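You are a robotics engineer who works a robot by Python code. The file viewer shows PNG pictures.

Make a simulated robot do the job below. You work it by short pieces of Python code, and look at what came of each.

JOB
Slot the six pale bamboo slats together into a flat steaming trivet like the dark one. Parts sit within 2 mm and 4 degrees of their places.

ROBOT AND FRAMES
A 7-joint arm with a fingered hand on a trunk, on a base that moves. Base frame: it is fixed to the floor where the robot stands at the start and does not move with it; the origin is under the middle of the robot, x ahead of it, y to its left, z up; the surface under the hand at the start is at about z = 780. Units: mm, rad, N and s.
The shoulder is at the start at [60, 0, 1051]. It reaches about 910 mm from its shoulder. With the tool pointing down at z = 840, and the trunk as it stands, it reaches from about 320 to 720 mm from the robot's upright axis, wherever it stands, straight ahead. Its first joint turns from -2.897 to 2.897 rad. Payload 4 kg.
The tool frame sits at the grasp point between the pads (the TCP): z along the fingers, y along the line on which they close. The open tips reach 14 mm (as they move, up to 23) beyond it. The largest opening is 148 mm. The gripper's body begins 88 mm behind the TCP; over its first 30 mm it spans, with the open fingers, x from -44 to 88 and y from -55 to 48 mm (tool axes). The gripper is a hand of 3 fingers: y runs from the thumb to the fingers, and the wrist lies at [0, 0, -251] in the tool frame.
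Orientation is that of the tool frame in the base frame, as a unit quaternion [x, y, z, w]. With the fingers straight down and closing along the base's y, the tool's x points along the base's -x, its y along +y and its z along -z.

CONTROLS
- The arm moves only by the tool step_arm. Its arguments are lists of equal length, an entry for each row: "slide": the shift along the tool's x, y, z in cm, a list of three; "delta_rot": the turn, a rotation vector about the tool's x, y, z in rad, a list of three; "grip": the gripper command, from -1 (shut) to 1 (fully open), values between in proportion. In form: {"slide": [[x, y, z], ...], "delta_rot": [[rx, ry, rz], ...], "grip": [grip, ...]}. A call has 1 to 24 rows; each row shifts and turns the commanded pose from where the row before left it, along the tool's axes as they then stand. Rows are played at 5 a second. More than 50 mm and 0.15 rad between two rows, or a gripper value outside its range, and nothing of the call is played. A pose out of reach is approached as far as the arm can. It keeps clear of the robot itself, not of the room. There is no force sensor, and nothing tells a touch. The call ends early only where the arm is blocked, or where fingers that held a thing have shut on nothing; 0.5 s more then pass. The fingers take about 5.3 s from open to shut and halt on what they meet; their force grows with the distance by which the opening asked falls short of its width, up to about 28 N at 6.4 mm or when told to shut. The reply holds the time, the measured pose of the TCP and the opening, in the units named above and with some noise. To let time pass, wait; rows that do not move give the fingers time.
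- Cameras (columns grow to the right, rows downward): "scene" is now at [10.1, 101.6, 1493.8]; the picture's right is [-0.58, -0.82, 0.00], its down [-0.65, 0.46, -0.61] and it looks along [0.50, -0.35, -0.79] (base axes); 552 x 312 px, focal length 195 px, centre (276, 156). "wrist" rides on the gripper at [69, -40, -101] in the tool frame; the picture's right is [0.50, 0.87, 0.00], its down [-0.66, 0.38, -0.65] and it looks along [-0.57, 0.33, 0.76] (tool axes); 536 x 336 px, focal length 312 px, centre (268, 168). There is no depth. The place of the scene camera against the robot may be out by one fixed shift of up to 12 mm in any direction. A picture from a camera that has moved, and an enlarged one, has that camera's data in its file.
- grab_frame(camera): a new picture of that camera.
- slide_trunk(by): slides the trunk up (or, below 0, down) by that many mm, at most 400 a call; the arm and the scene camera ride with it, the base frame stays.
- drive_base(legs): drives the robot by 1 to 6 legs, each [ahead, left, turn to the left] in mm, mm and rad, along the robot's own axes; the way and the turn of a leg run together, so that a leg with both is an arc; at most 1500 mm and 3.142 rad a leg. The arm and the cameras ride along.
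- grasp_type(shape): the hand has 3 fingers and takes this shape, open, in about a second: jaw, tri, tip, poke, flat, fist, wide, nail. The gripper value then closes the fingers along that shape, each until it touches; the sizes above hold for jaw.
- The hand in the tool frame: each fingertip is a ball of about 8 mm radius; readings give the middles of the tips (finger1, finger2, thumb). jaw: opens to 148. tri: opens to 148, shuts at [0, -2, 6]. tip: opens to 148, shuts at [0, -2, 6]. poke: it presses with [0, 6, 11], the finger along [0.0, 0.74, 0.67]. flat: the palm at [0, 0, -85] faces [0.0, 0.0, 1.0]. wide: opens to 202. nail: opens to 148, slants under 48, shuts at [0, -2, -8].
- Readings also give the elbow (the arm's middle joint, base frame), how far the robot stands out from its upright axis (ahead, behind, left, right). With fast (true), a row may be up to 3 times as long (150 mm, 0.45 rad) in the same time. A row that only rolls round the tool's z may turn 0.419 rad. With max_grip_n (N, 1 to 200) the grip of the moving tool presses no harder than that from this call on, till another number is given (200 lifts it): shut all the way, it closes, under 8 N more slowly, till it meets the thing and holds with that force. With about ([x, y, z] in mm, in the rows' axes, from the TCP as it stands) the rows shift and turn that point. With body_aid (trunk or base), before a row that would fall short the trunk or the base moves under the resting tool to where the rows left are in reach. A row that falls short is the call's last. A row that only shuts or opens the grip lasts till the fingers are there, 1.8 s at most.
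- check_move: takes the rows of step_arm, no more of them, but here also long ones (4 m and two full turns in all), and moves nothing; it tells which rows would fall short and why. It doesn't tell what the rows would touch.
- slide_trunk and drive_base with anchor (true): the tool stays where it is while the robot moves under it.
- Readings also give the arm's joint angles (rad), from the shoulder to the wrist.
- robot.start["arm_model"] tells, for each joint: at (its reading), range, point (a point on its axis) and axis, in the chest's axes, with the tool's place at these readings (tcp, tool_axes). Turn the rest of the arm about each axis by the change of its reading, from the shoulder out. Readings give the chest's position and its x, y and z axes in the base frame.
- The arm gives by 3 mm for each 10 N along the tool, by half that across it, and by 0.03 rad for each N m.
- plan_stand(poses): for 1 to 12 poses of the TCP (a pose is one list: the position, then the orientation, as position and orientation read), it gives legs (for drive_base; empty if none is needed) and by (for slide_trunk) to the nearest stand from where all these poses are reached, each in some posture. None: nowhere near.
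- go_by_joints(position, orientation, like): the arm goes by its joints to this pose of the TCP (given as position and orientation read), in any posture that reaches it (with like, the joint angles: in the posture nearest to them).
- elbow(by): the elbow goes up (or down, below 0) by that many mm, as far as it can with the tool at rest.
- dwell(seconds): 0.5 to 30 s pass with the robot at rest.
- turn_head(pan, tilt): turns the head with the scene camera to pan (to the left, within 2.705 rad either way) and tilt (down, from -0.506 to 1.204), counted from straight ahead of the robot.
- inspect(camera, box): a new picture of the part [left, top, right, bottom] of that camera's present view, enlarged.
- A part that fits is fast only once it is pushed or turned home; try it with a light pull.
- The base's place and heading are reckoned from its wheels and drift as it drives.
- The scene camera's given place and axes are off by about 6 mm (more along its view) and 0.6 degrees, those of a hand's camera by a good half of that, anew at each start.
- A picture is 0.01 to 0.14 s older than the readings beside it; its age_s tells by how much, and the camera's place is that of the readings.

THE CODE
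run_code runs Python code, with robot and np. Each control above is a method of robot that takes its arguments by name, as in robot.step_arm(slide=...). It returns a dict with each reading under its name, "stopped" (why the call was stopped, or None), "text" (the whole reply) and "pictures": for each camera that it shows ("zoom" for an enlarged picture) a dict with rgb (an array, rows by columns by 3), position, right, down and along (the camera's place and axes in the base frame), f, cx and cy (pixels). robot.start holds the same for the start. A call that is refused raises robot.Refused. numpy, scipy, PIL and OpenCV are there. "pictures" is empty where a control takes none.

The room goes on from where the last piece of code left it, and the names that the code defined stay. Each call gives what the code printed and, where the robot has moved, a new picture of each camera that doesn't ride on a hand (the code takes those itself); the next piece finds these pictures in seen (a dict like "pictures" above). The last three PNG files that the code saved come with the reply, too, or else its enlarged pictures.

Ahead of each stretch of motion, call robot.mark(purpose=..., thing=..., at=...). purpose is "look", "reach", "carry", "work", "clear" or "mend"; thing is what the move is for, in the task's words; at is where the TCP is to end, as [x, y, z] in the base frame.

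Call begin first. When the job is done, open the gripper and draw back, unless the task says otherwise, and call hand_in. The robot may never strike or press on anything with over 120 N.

Request:
begin()

```text
The code runs in /workdir/runs/start0.
time_s: 0.0
position: [386.3, -91.3, 1046.4]
orientation: [0.0, 1.0, 0.0, 0.0]
opening: 148.0
shape: jaw
fingertips: [[70.8, 40.4, 6.4], [-70.7, 40.9, 6.4], [0.6, -81.4, 6.2]]
joint angles: [-0.511, -0.042, -0.761, 1.998, -0.031, 1.175, -1.808]
elbow: [83.9, -18.5, 1388.4]
trunk travel left (down, up): [-486.0, 104.0]
robot x, y, heading: [-4.6, 2.5, 0.006]
stands out: [469.0, 285.0, 306.0, 261.0]
chest position: [-0.6, 0.2, 1050.8]
chest axes: [[1.0, 0.0, 0.0], [0.0, 1.0, 0.0], [0.0, 0.0, 1.0]]
head pan, tilt: [-0.614, 0.913]
at 0 s; pictures: scene
```

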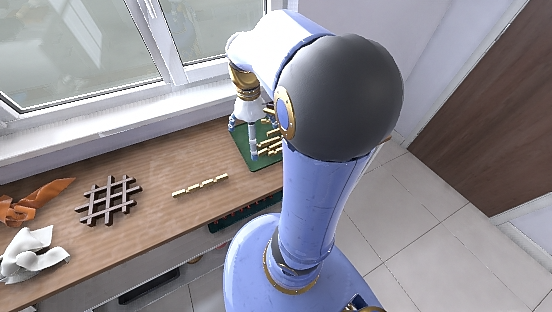

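```python
print(robot.start.keys())
print(robot.start['arm_model'])
from PIL import Image
def sv(p,name,k=1):
    im=Image.fromarray(p['rgb'].astype('uint8'))
    if k!=1: im=im.resize((im.width*k,im.height*k),Image.LANCZOS)
    im.save(name)
def info(p): 
    return {k:(np.round(v,4).tolist() if k!='rgb' else v.shape) for k,v in p.items()}
r=robot.inspect(camera='scene',box=[60,155,160,235]); z1=r['pictures']['zoom']; sv(z1,'a.png'); print(info(z1)); print(r['text'])
r=robot.inspect(camera='scene',box=[155,155,245,215]); z2=r['pictures']['zoom']; sv(z2,'b.png')
r=robot.grab_frame(camera='wrist'); w0=r['pictures']['wrist']; sv(w0,'c.png',2); print(info(w0))
```

```text
dict_keys(['stopped', 'text', 'time_s', 'position', 'orientation', 'opening', 'shape', 'fingertips', 'joint angles', 'elbow', 'trunk travel left (down, up)', 'robot x, y, heading', 'stands out', 'chest position', 'chest axes', 'head pan, tilt', 'pictures', 'arm_model'])
{'at': [-0.51191, -0.04224, -0.76166, 1.99823, -0.03176, 1.17443, -1.80746], 'range': [[-2.86234, 2.86234], [-1.46608, 2.05949], [-2.56563, 2.56563], [0.03491, 2.56563], [-2.86234, 2.86234], [-2.00713, 2.00713], [-3.00197, 3.00197]], 'point': [[60.0, 0.0, -161.7], [60.0, 0.0, 0.2], [56.3, -2.1, 101.1], [82.9, -16.1, 337.6], [189.1, -42.9, 331.3], [386.3, -90.5, 246.4], [386.3, -90.5, 176.4]], 'axis': [[0.0, 0.0, -1.0], [-0.4898, 0.8718, 0.0], [-0.0369, -0.0208, 0.9991], [0.2466, 0.9687, 0.0292], [0.8966, -0.2166, -0.3863], [0.2348, 0.972, 0.0], [-0.0002, 0.0, -1.0]], 'slides': [False, False, False, False, False, False, False], 'tcp': [386.3, -90.5, -4.3], 'tool_axes': [[-1.0, 0.0003, 0.0002], [0.0003, 1.0, 0.0], [-0.0002, 0.0, -1.0]]}
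{'position': [10.1, 101.6, 1493.8], 'right': [-0.5767, -0.817, 0.0], 'down': [-0.6465, 0.4563, -0.6114], 'along': [0.4995, -0.3526, -0.7913], 'f': 759.3, 'cx': 923.4, 'cy': 3.9, 'age_s': 0.08, 'rgb': (312, 552, 3)}
3.90 times; it has an f, cx and cy of its own
{'position': [317.5, -131.9, 1145.4], 'right': [-0.5, 0.8661, -0.0002], 'down': [0.6557, 0.3787, 0.6533], 'along': [0.5658, 0.3264, -0.7572], 'f': 311.9, 'cx': 268.0, 'cy': 168.0, 'age_s': 0.069, 'rgb': (336, 536, 3)}
at 0 s; pictures: a.png, b.png, c.png
```

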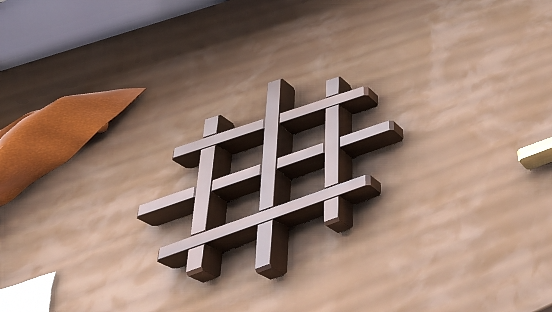

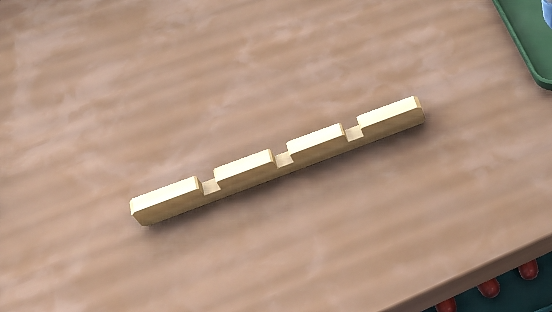

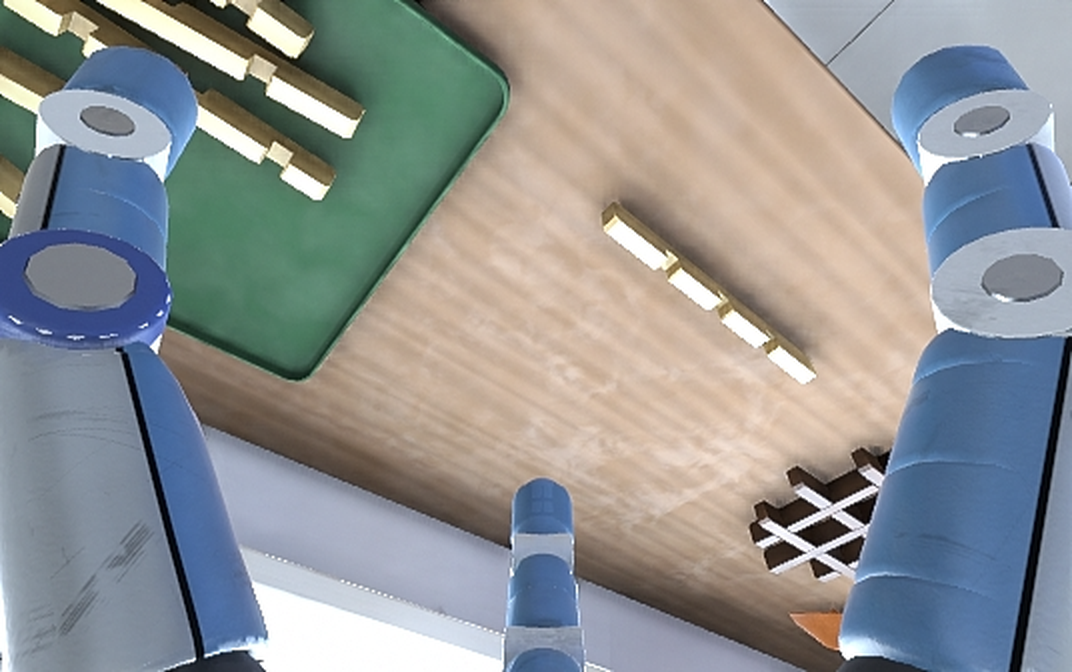

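```python
r=robot.inspect(camera='scene',box=[70,170,150,230]); z1=r['pictures']['zoom']; sv(z1,'a.png',2); print(info(z1))
r=robot.inspect(camera='scene',box=[215,95,307,180]); z3=r['pictures']['zoom']; sv(z3,'b.png',2)
r=robot.inspect(camera='wrist',box=[0,0,200,125]); z4=r['pictures']['zoom']; sv(z4,'c.png',2)
```

```text
{'position': [10.1, 101.6, 1493.8], 'right': [-0.5767, -0.817, 0.0], 'down': [-0.6465, 0.4563, -0.6114], 'along': [0.4995, -0.3526, -0.7913], 'f': 1012.4, 'cx': 1139.2, 'cy': -72.8, 'age_s': 0.08, 'rgb': (312, 552, 3)}
at 0 s; pictures: a.png, b.png, c.png
```

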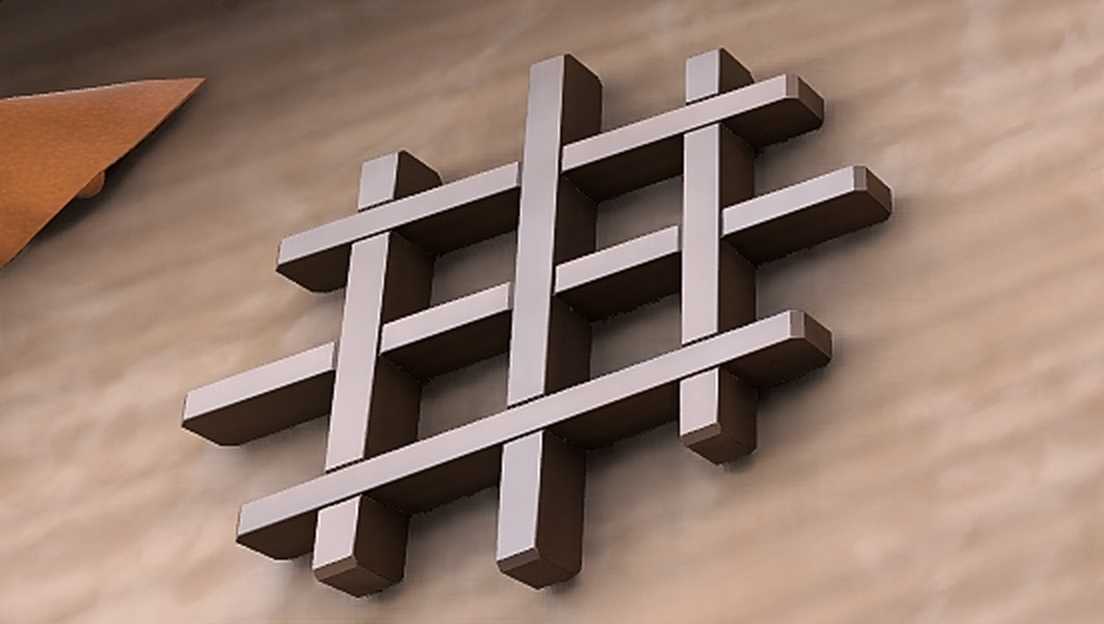

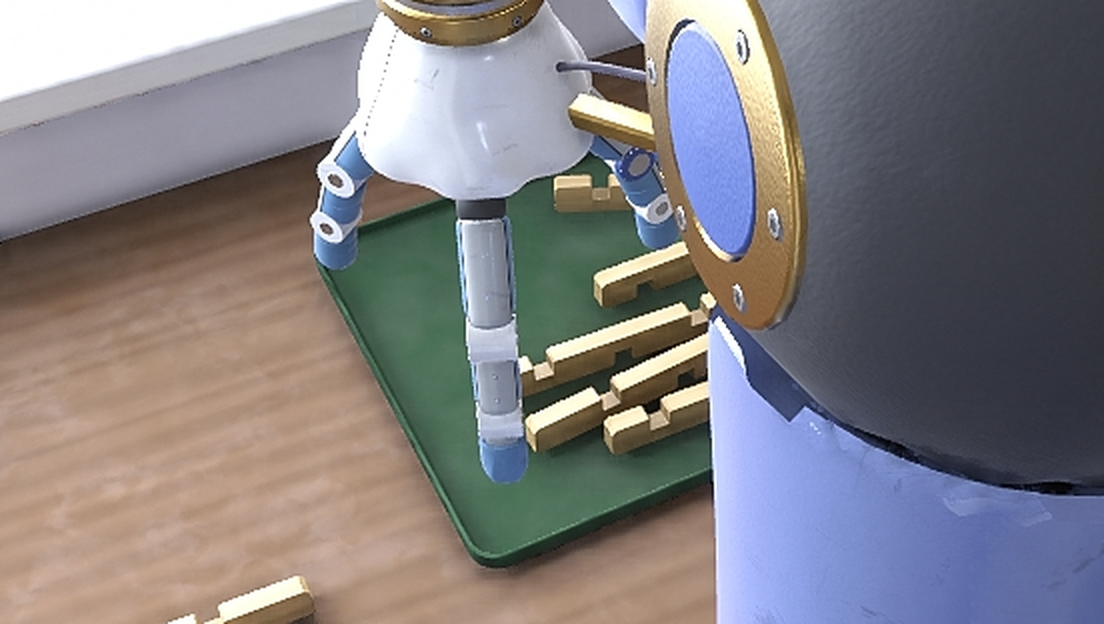

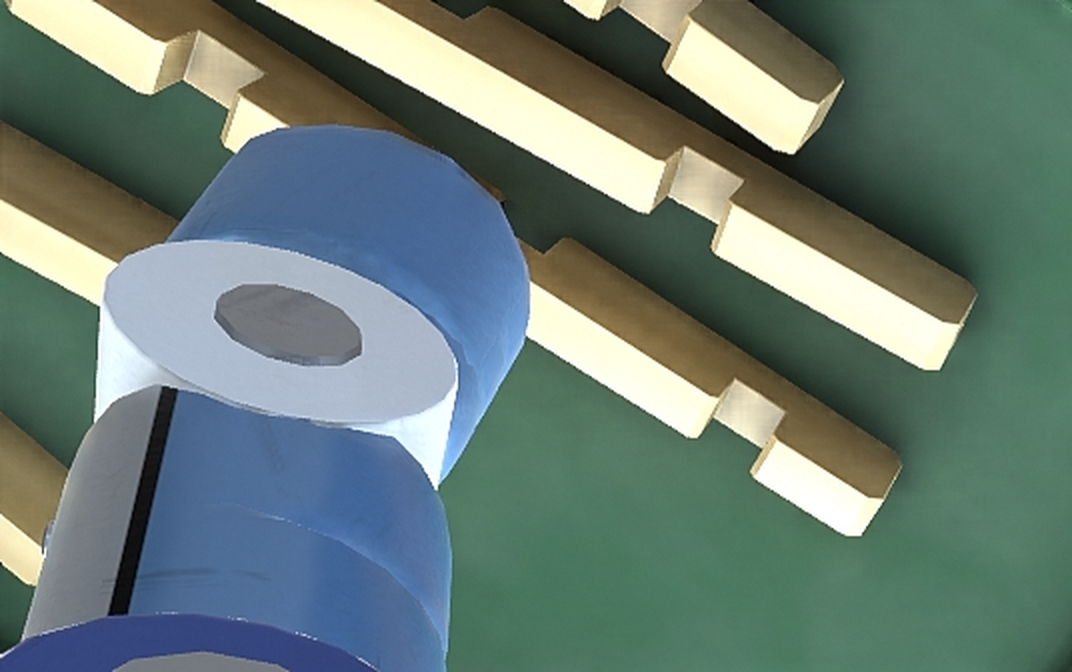

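```python
import cv2
from scipy.spatial.transform import Rotation as Rot
def cam(p):
    return np.array(p['position'],float),np.array([p['right'],p['down'],p['along']],float)
def ray(p,u,v):
    C,R=cam(p); d=R.T@np.array([(u-p['cx'])/p['f'],(v-p['cy'])/p['f'],1.0]); return C,d/np.linalg.norm(d)
def bp(p,u,v,z):
    C,d=ray(p,u,v); return C+d*(z-C[2])/d[2]
def pj(p,X):
    C,R=cam(p); q=(np.atleast_2d(X)-C)@R.T
    return np.c_[p['cx']+p['f']*q[:,0]/q[:,2],p['cy']+p['f']*q[:,1]/q[:,2]]
def topview(p,z,xr,yr,s=2.0,grid=50):
    # image: up=+x, left=+y
    xs=np.arange(xr[1],xr[0],-1/s); ys=np.arange(yr[1],yr[0],-1/s)
    X,Y=np.meshgrid(xs,ys,indexing='ij')
    P=np.c_[X.ravel(),Y.ravel(),np.full(X.size,z)]
    uv=pj(p,P).reshape(X.shape+(2,)).astype('float32')-0.5
    im=cv2.remap(np.ascontiguousarray(p['rgb'].astype('uint8')),uv[...,0],uv[...,1],cv2.INTER_CUBIC)
    if grid:
        for x in np.arange(np.ceil(xr[0]/grid)*grid,xr[1],grid):
            r_=int(round((xr[1]-x)*s)); im[r_:r_+1,::4]=(255,0,0); cv2.putText(im,str(int(x)),(2,r_-2),0,0.4,(255,255,0),1)
        for y in np.arange(np.ceil(yr[0]/grid)*grid,yr[1],grid):
            c_=int(round((yr[1]-y)*s)); im[::4,c_:c_+1]=(255,0,0); cv2.putText(im,str(int(y)),(c_+2,12),0,0.4,(255,255,0),1)
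    return im
s0=robot.start['pictures']['scene']
Image.fromarray(topview(s0,780,(150,800),(-500,550),1.0)).save('a.png')
Image.fromarray(topview(w0,780,(150,800),(-500,550),1.0)).save('b.png')
```

```text
at 0 s; pictures: a.png, b.png
```

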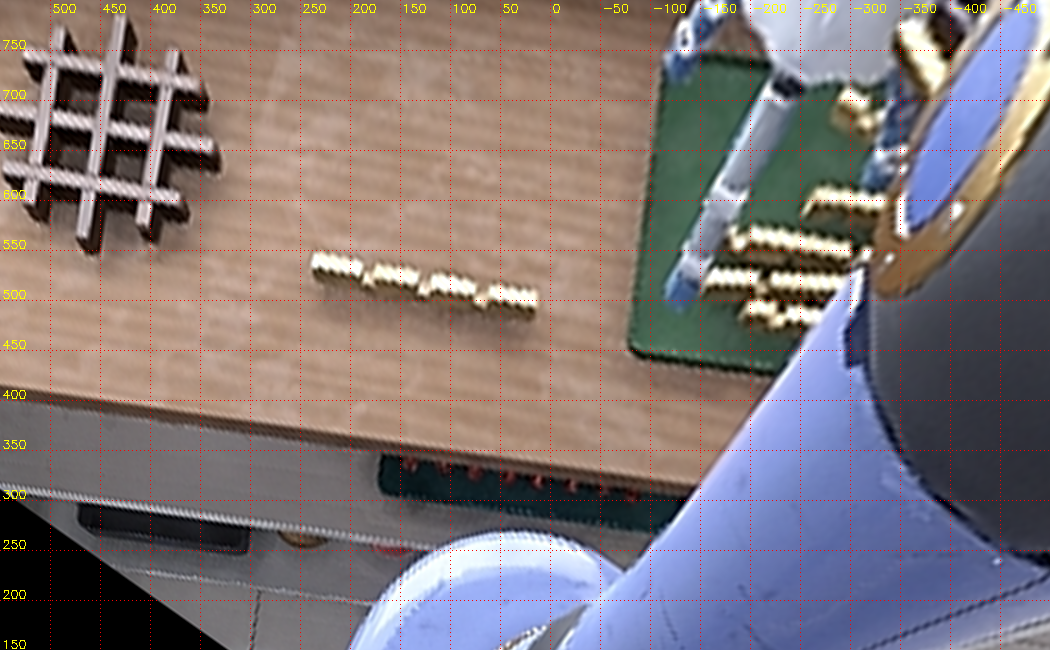

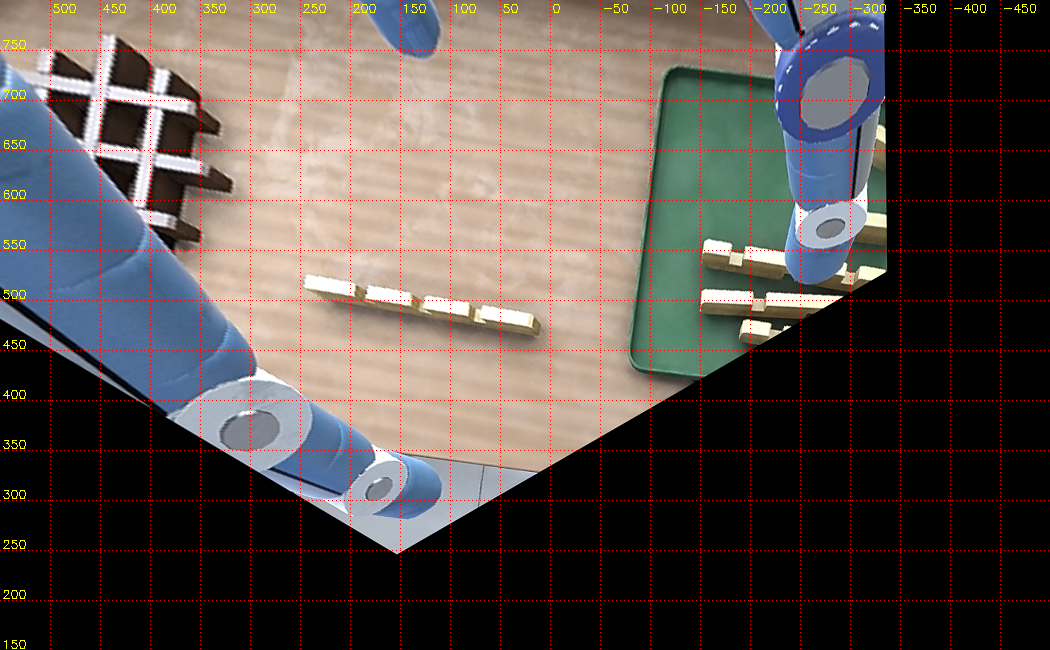

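```python
import time
SZ={'scene':(552,312),'wrist':(536,336)}
def mosaic(camera,k=4,box=None):
    W,H=SZ[camera]
    base=robot.grab_frame(camera=camera); b=base['pictures'][camera]
    if box is None: box=[0,0,W,H]
    l,t,rr,bb=box; tw,th=W/k,H/k
    nx=int(np.ceil((rr-l)/tw-1e-6)); ny=int(np.ceil((bb-t)/th-1e-6))
    out=np.zeros((int((bb-t)*k),int((rr-l)*k),3),'uint8')
    F=b['f']*k; CX=(b['cx']-l)*k; CY=(b['cy']-t)*k
    poss=[];axs=[]
    for j in range(ny):
        for i in range(nx):
            x0=min(l+i*tw,W-tw); y0=min(t+j*th,H-th)
            z=robot.inspect(camera=camera,box=[x0,y0,x0+tw,y0+th])['pictures']['zoom']
            s=F/z['f']
            M=np.array([[s,0,CX-s*z['cx']+0.5*s-0.5],[0,s,CY-s*z['cy']+0.5*s-0.5]])
            wi=cv2.warpAffine(np.ascontiguousarray(z['rgb'].astype('uint8')),M,(out.shape[1],out.shape[0]),flags=cv2.INTER_LINEAR,borderMode=cv2.BORDER_REPLICATE)
            m=cv2.warpAffine(np.ones(z['rgb'].shape[:2],'uint8'),M,(out.shape[1],out.shape[0]),flags=cv2.INTER_NEAREST)
            out[m>0]=wi[m>0]
            poss.append(z['position']); axs.append([z['right'],z['down'],z['along']])
    A=np.mean(axs,0); U,_,Vt=np.linalg.svd(A); A=U@Vt
    return dict(rgb=out,f=F,cx=CX,cy=CY,position=np.mean(poss,0),right=A[0],down=A[1],along=A[2],sd=np.std(poss,0))
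r=robot.grab_frame(camera='wrist'); print(r.keys()); print(r['text'])
t=time.time()
W0=mosaic('wrist',4); print(info(W0),time.time()-t)
S0=mosaic('scene',6,[46,104,322,260]); print(info(S0),time.time()-t)
def crop(p,box,name,k=1):
    im=Image.fromarray(p['rgb']).crop(box)
    if k!=1: im=im.resize((int(im.width*k),int(im.height*k)),Image.LANCZOS)
    im.save(name)
crop(W0,(1160,380,1680,800),'a.png',2)
sv(S0,'b.png')
```

```text
dict_keys(['stopped', 'text', 'taken', 'pictures'])
taken
{'rgb': (1344, 2144, 3), 'f': 1247.6, 'cx': 1072.0, 'cy': 672.0, 'position': [317.5, -131.9, 1145.4], 'right': [-0.5, 0.8661, -0.0002], 'down': [0.6557, 0.3787, 0.6532], 'along': [0.5658, 0.3264, -0.7572], 'sd': [0.0, 0.0, 0.0]} 7.655365705490112
{'rgb': (936, 1656, 3), 'f': 1168.2, 'cx': 1380.0, 'cy': 312.0, 'position': [10.1, 101.6, 1493.8], 'right': [-0.5767, -0.817, 0.0], 'down': [-0.6465, 0.4563, -0.6114], 'along': [0.4995, -0.3526, -0.7913], 'sd': [0.0, 0.0, 0.0]} 12.361187934875488
at 0 s; pictures: a.png, b.png
```

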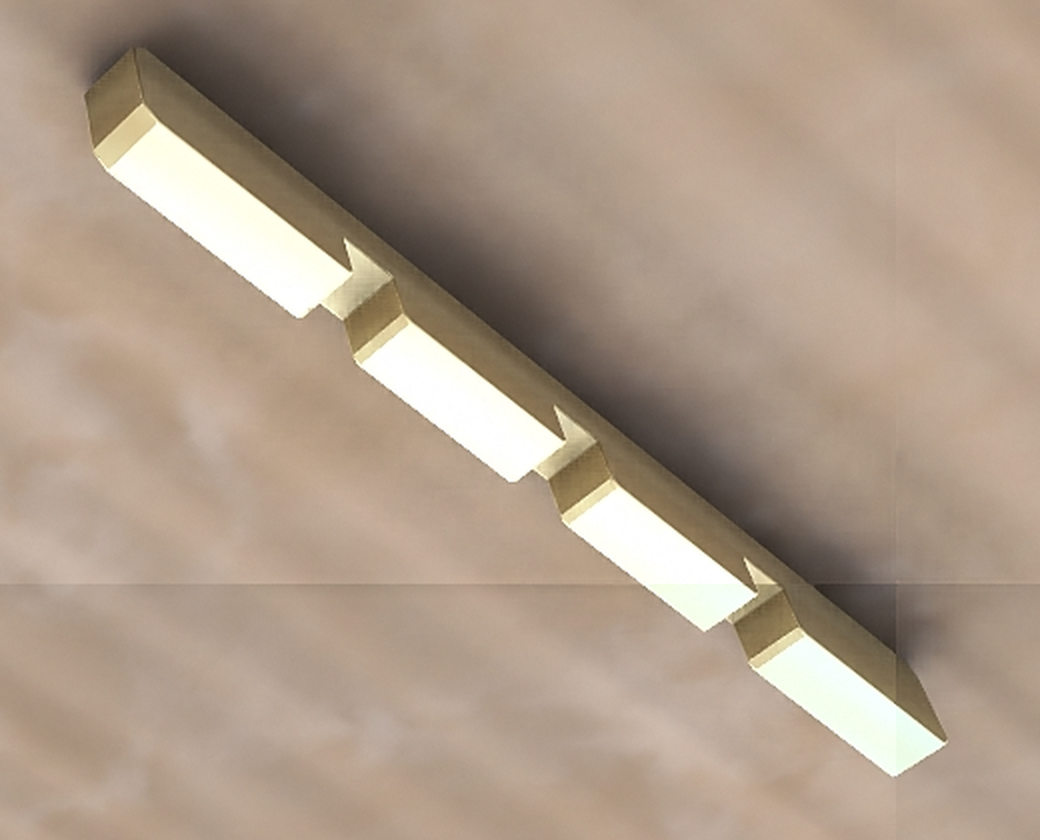

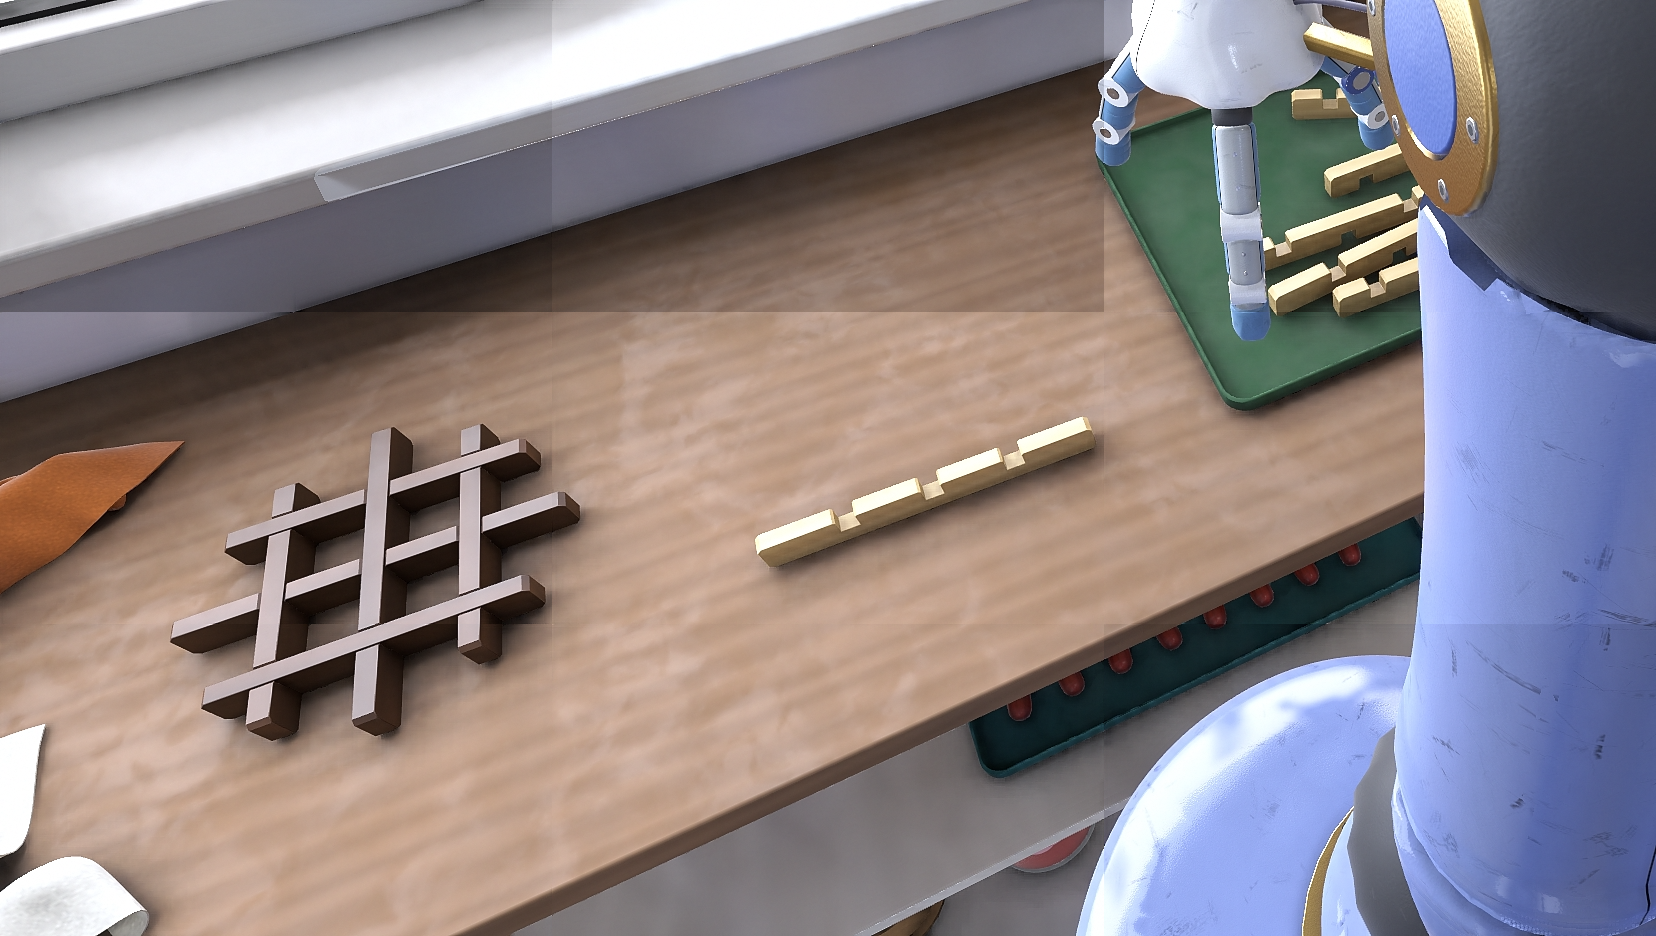

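```python
np.set_printoptions(precision=2,suppress=True,linewidth=150)
pts=[(157,121),(110,168),(351,273),(300,318),(409,320),(359,365),(564,443),(512,483),(616,484),(566,524),(757,596),(706,632),(805,634),(754,668),(945,743),(893,777)]
P=np.array([bp(W0,1160+u/2,380+v/2,800) for u,v in pts]); 
c=P.mean(0); d=np.linalg.svd(P-c)[2][0]; d*=np.sign(d[1]); n=np.array([d[1],-d[0],0])
print(c,np.degrees(np.arctan2(d[1],d[0]))); print(np.c_[(P-c)@d,(P-c)@n])
def onplane(p,u,v,c,n):
    C,dd=ray(p,u,v); return C+dd*((c-C)@n)/(dd@n)
c2=P[0::2].mean(0)
for u,v in [(157,121),(143,103),(134,47),(143,48),(344,238),(393,277),(403,312),(409,320),(555,405),(598,441),(611,477),(616,484)]:
    X=onplane(W0,1160+u/2,380+v/2,c2,n); print((u,v),round((X-c)@d,2),round(X[2],2))
print(robot.start['text'])
```

```text
[489.87 118.79 800.  ] 80.06241608819106
[[-107.08   -5.57]
 [-106.78    5.33]
 [ -62.28   -5.82]
 [ -62.11    5.75]
 [ -47.82   -5.69]
 [ -47.3     5.95]
 [  -7.4    -5.69]
 [  -7.41    5.92]
 [   6.85   -5.73]
 [   7.31    5.81]
 [  47.71   -5.72]
 [  47.81    5.78]
 [  62.33   -5.73]
 [  62.19    5.61]
 [ 106.86   -6.06]
 [ 107.12    5.86]]
(157, 121) -107.34 800.53
(143, 103) -110.09 798.01
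(134, 47) -109.64 779.48
(143, 48) -107.24 777.0
(344, 238) -61.19 788.29
(393, 277) -48.84 788.19
(403, 312) -49.1 798.91
(409, 320) -47.93 800.17
(555, 405) -5.59 787.44
(598, 441) 6.22 788.09
(611, 477) 5.88 798.82
(616, 484) 6.81 800.06
time_s: 0.0
position: [386.3, -91.3, 1046.4]
orientation: [0.0, 1.0, 0.0, 0.0]
opening: 148.0
shape: jaw
fingertips: [[70.8, 40.4, 6.4], [-70.7, 40.9, 6.4], [0.6, -81.4, 6.2]]
joint angles: [-0.511, -0.042, -0.761, 1.998, -0.031, 1.175, -1.808]
elbow: [83.9, -18.5, 1388.4]
trunk travel left (down, up): [-486.0, 104.0]
robot x, y, heading: [-4.6, 2.5, 0.006]
stands out: [469.0, 285.0, 306.0, 261.0]
chest position: [-0.6, 0.2, 1050.8]
chest axes: [[1.0, 0.0, 0.0], [0.0, 1.0, 0.0], [0.0, 0.0, 1.0]]
head pan, tilt: [-0.614, 0.913]
at 0 s; pictures: none, as the robot has not moved
```

```python
def Rdown(yaw_deg):
    a=np.radians(yaw_deg); x=np.array([np.cos(a),np.sin(a),0]); z=np.array([0,0,-1.0]); return np.c_[x,np.cross(z,x),z]
class St: pass
st=St(); st.p=np.array([386.3,-91.0,1046.4]); st.R=Rdown(180); st.g=1.0; st.last=robot.start
def rows_from(samples):
    p,R=st.p.copy(),st.R.copy(); S=[];D=[];G=[]
    for q,Q,g in samples:
        S.append((R.T@(q-p)/10).tolist()); D.append(Rot.from_matrix(R.T@Q).as_rotvec().tolist()); G.append(float(g)); p,R=q,Q
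    return S,D,G
def show(r):
    R=Rot.from_quat(r['orientation']).as_matrix()
    print('t',r['time_s'],'pos',r['position'],'err',np.array(r['position'])-st.p,'rot err(deg)',np.degrees(Rot.from_matrix(R@st.R.T).as_rotvec()),'open',r['opening'],'stopped',r['stopped'])
    print('  tips',r['fingertips'],'joints',r['joint angles'],'chest',r['chest position'],'base',r['robot x, y, heading'])
def play(samples,**kw):
    for i in range(0,len(samples),24):
        ch=samples[i:i+24]; S,D,G=rows_from(ch)
        r=robot.step_arm(slide=S,delta_rot=D,grip=G,**kw)
        st.p,st.R,st.g=np.array(ch[-1][0],float),ch[-1][1],ch[-1][2]; st.last=r
        if r['stopped']: print(r['text']); break
    show(r); return r
def ease(t): return 0.35*t+0.65*(3*t*t-2*t**3)
def seg(p0,R0,p1,R1,g,n=None,v=40,w=0.14):
    p0=np.array(p0,float);p1=np.array(p1,float); rv=Rot.from_matrix(R0.T@R1).as_rotvec()
    if n is None: n=max(1,int(np.ceil(1.33*max(np.linalg.norm(p1-p0)/v,np.linalg.norm(rv)/w))))
    return [(p0+(p1-p0)*ease(k/n),R0@Rot.from_rotvec(rv*ease(k/n)).as_matrix(),g) for k in range(1,n+1)]
def move(p,R=None,g=None,n=None,v=40,**kw):
    return play(seg(st.p,st.R,p,st.R if R is None else R,st.g if g is None else g,n,v),**kw)
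def chk(samples):
    S,D,G=rows_from(samples); return robot.check_move(slide=S,delta_rot=D,grip=G)['text']
sm=seg(st.p,st.R,[485,-150,1035],Rdown(85),1.0)
print(len(sm),chk(sm))
robot.mark(purpose='reach',thing='pale bamboo slats on the tray',at=[485,-150,1035])
r=play(sm); print(r['text']); print(r['pictures'].keys())
W1=mosaic('wrist',4); W1['rd']=r; print(W1['position']); sv(W1,'a.png')
```

```text
16 every row is in reach
fingertips at the last pose, as now bent (base frame): [[532.0, -82.0, 1029.0], [520.0, -224.0, 1029.0], [403.0, -142.0, 1029.0]]
t 3.6 pos [486.3, -150.1, 1034.2] err [ 1.3 -0.1 -0.8] rot err(deg) [-0.08  0.08 -0.27] open 148.0 stopped None
  tips [[70.8, 40.4, 6.4], [-70.7, 40.9, 6.4], [0.6, -81.4, 6.2]] joints [-0.377, 0.44, -0.958, 1.62, 0.37, 1.278, -0.555] chest [-0.5, 0.2, 1050.4] base [-4.6, 2.5, 0.006]
time_s: 3.6
position: [486.3, -150.1, 1034.2]
orientation: [0.739, 0.674, -0.001, 0.0]
opening: 148.0
shape: jaw
fingertips: [[70.8, 40.4, 6.4], [-70.7, 40.9, 6.4], [0.6, -81.4, 6.2]]
joint angles: [-0.377, 0.44, -0.958, 1.62, 0.37, 1.278, -0.555]
elbow: [220.9, 29.8, 1345.1]
joints allow a turn about the tool's z of: [4.189, -2.618]
trunk travel left (down, up): [-486.0, 104.0]
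robot x, y, heading: [-4.6, 2.5, 0.006]
stands out: [544.0, 285.0, 306.0, 261.0]
chest position: [-0.5, 0.2, 1050.4]
chest axes: [[1.0, 0.0, -0.0001], [0.0, 1.0, 0.0], [0.0001, 0.0, 1.0]]
head pan, tilt: [-0.614, 0.913]
dict_keys([])
[ 452.8  -78.5 1134.5]
at 4 s; pictures: scene
```

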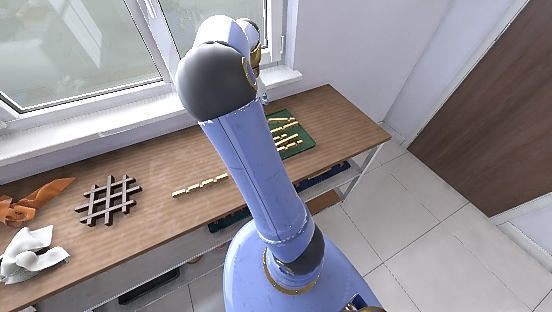

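View /workdir/runs/start0/a.png

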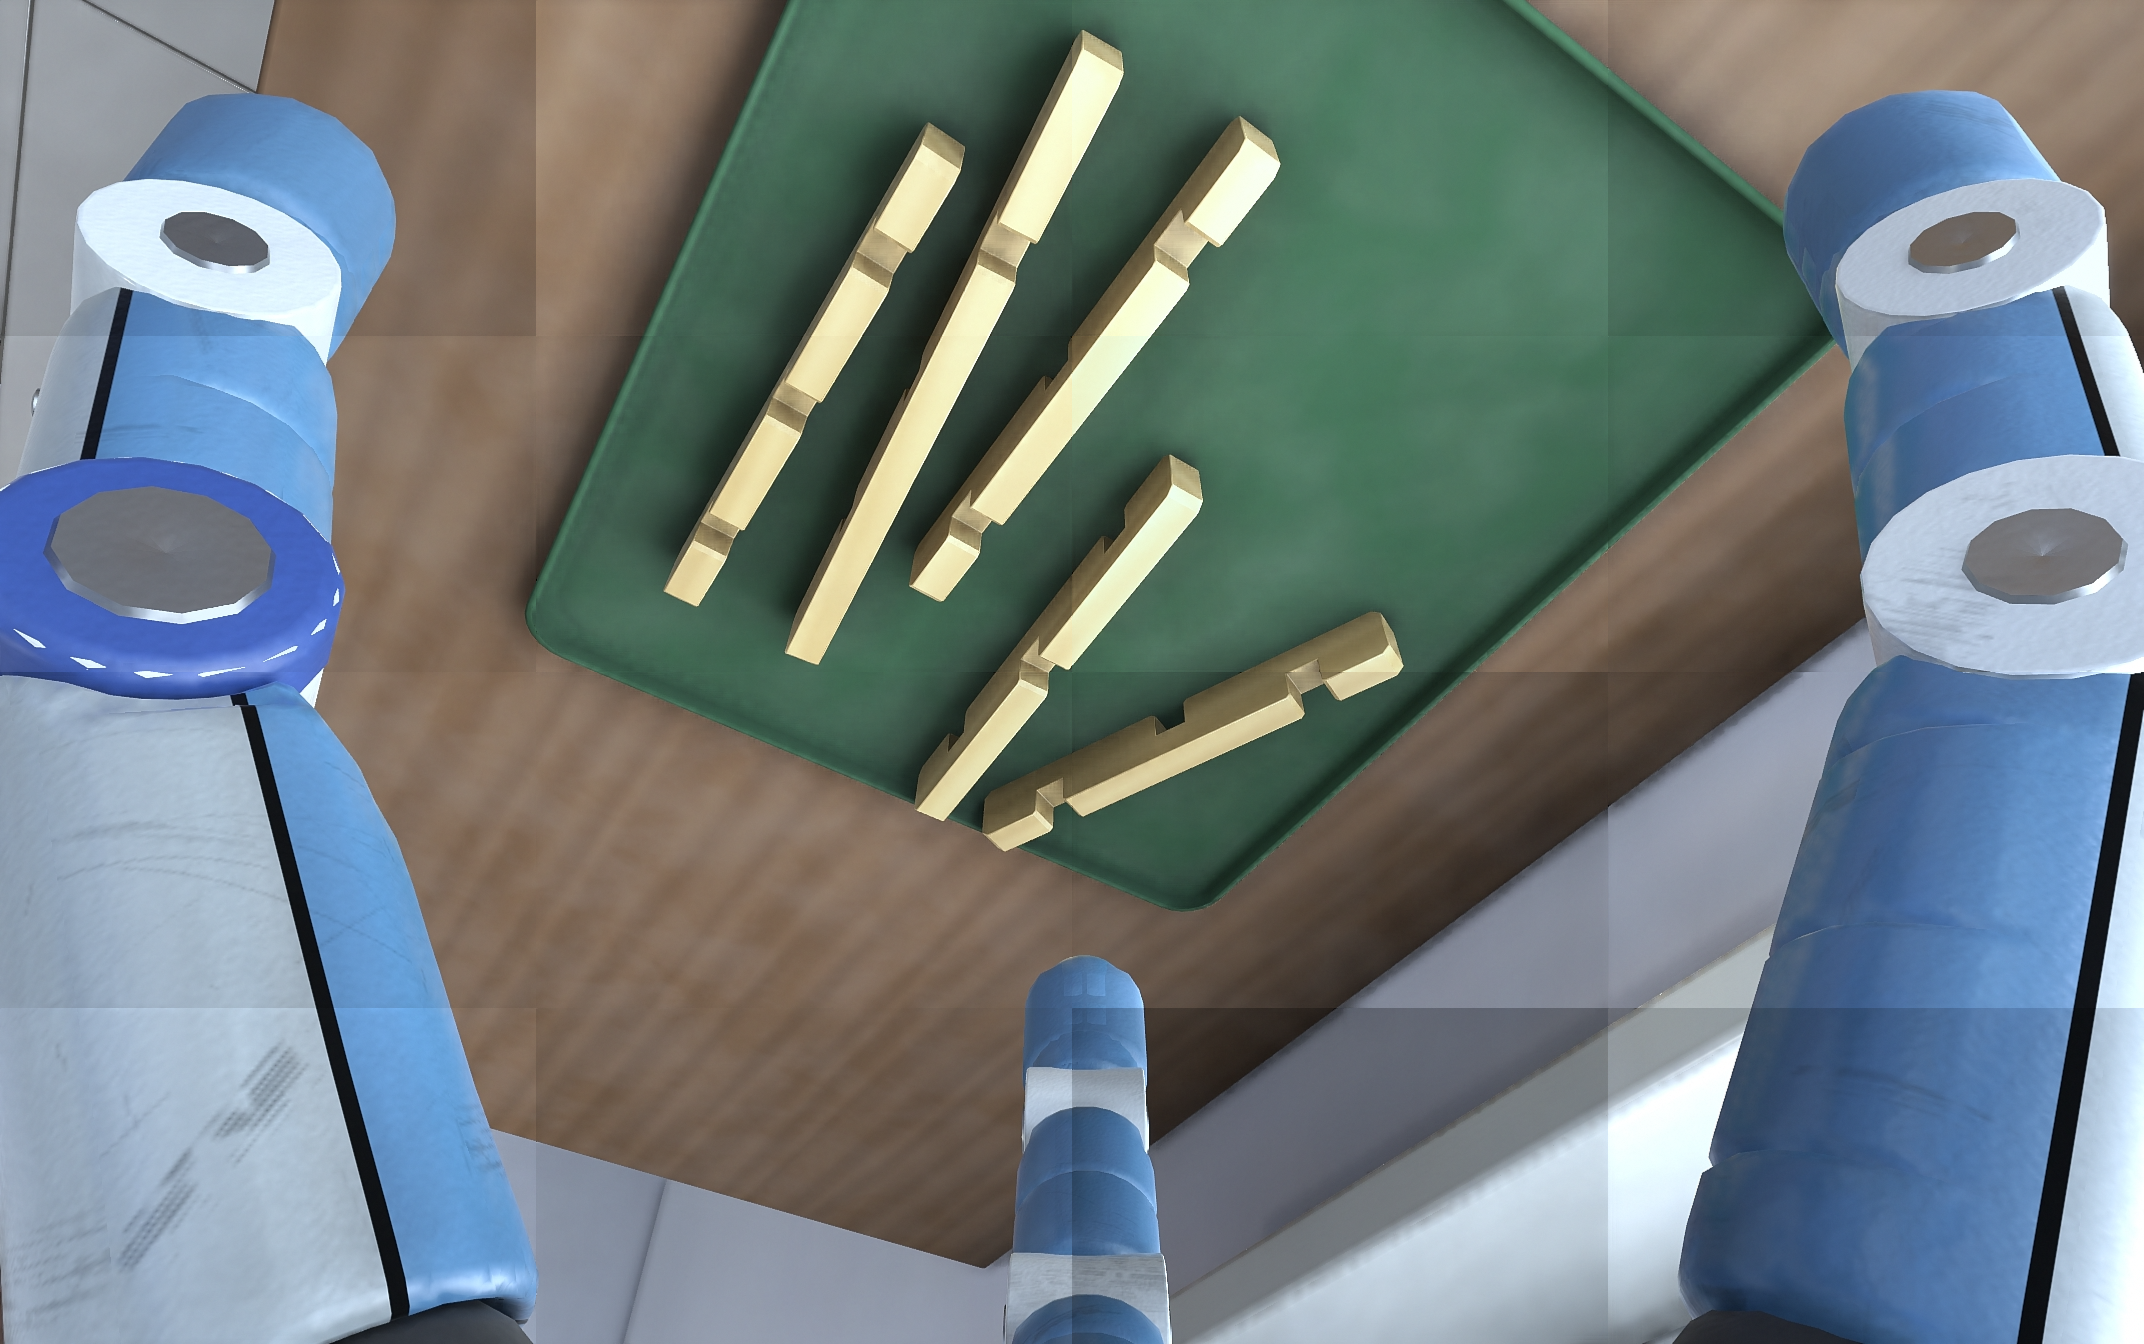

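```python
S1=mosaic('scene',6,[240,90,332,194]); sv(S1,'b.png',2)
Image.fromarray(topview(W1,806,(400,760),(-480,-80),3.0)).save('c.png')
```

```text
at 4 s; pictures: b.png, c.png
```

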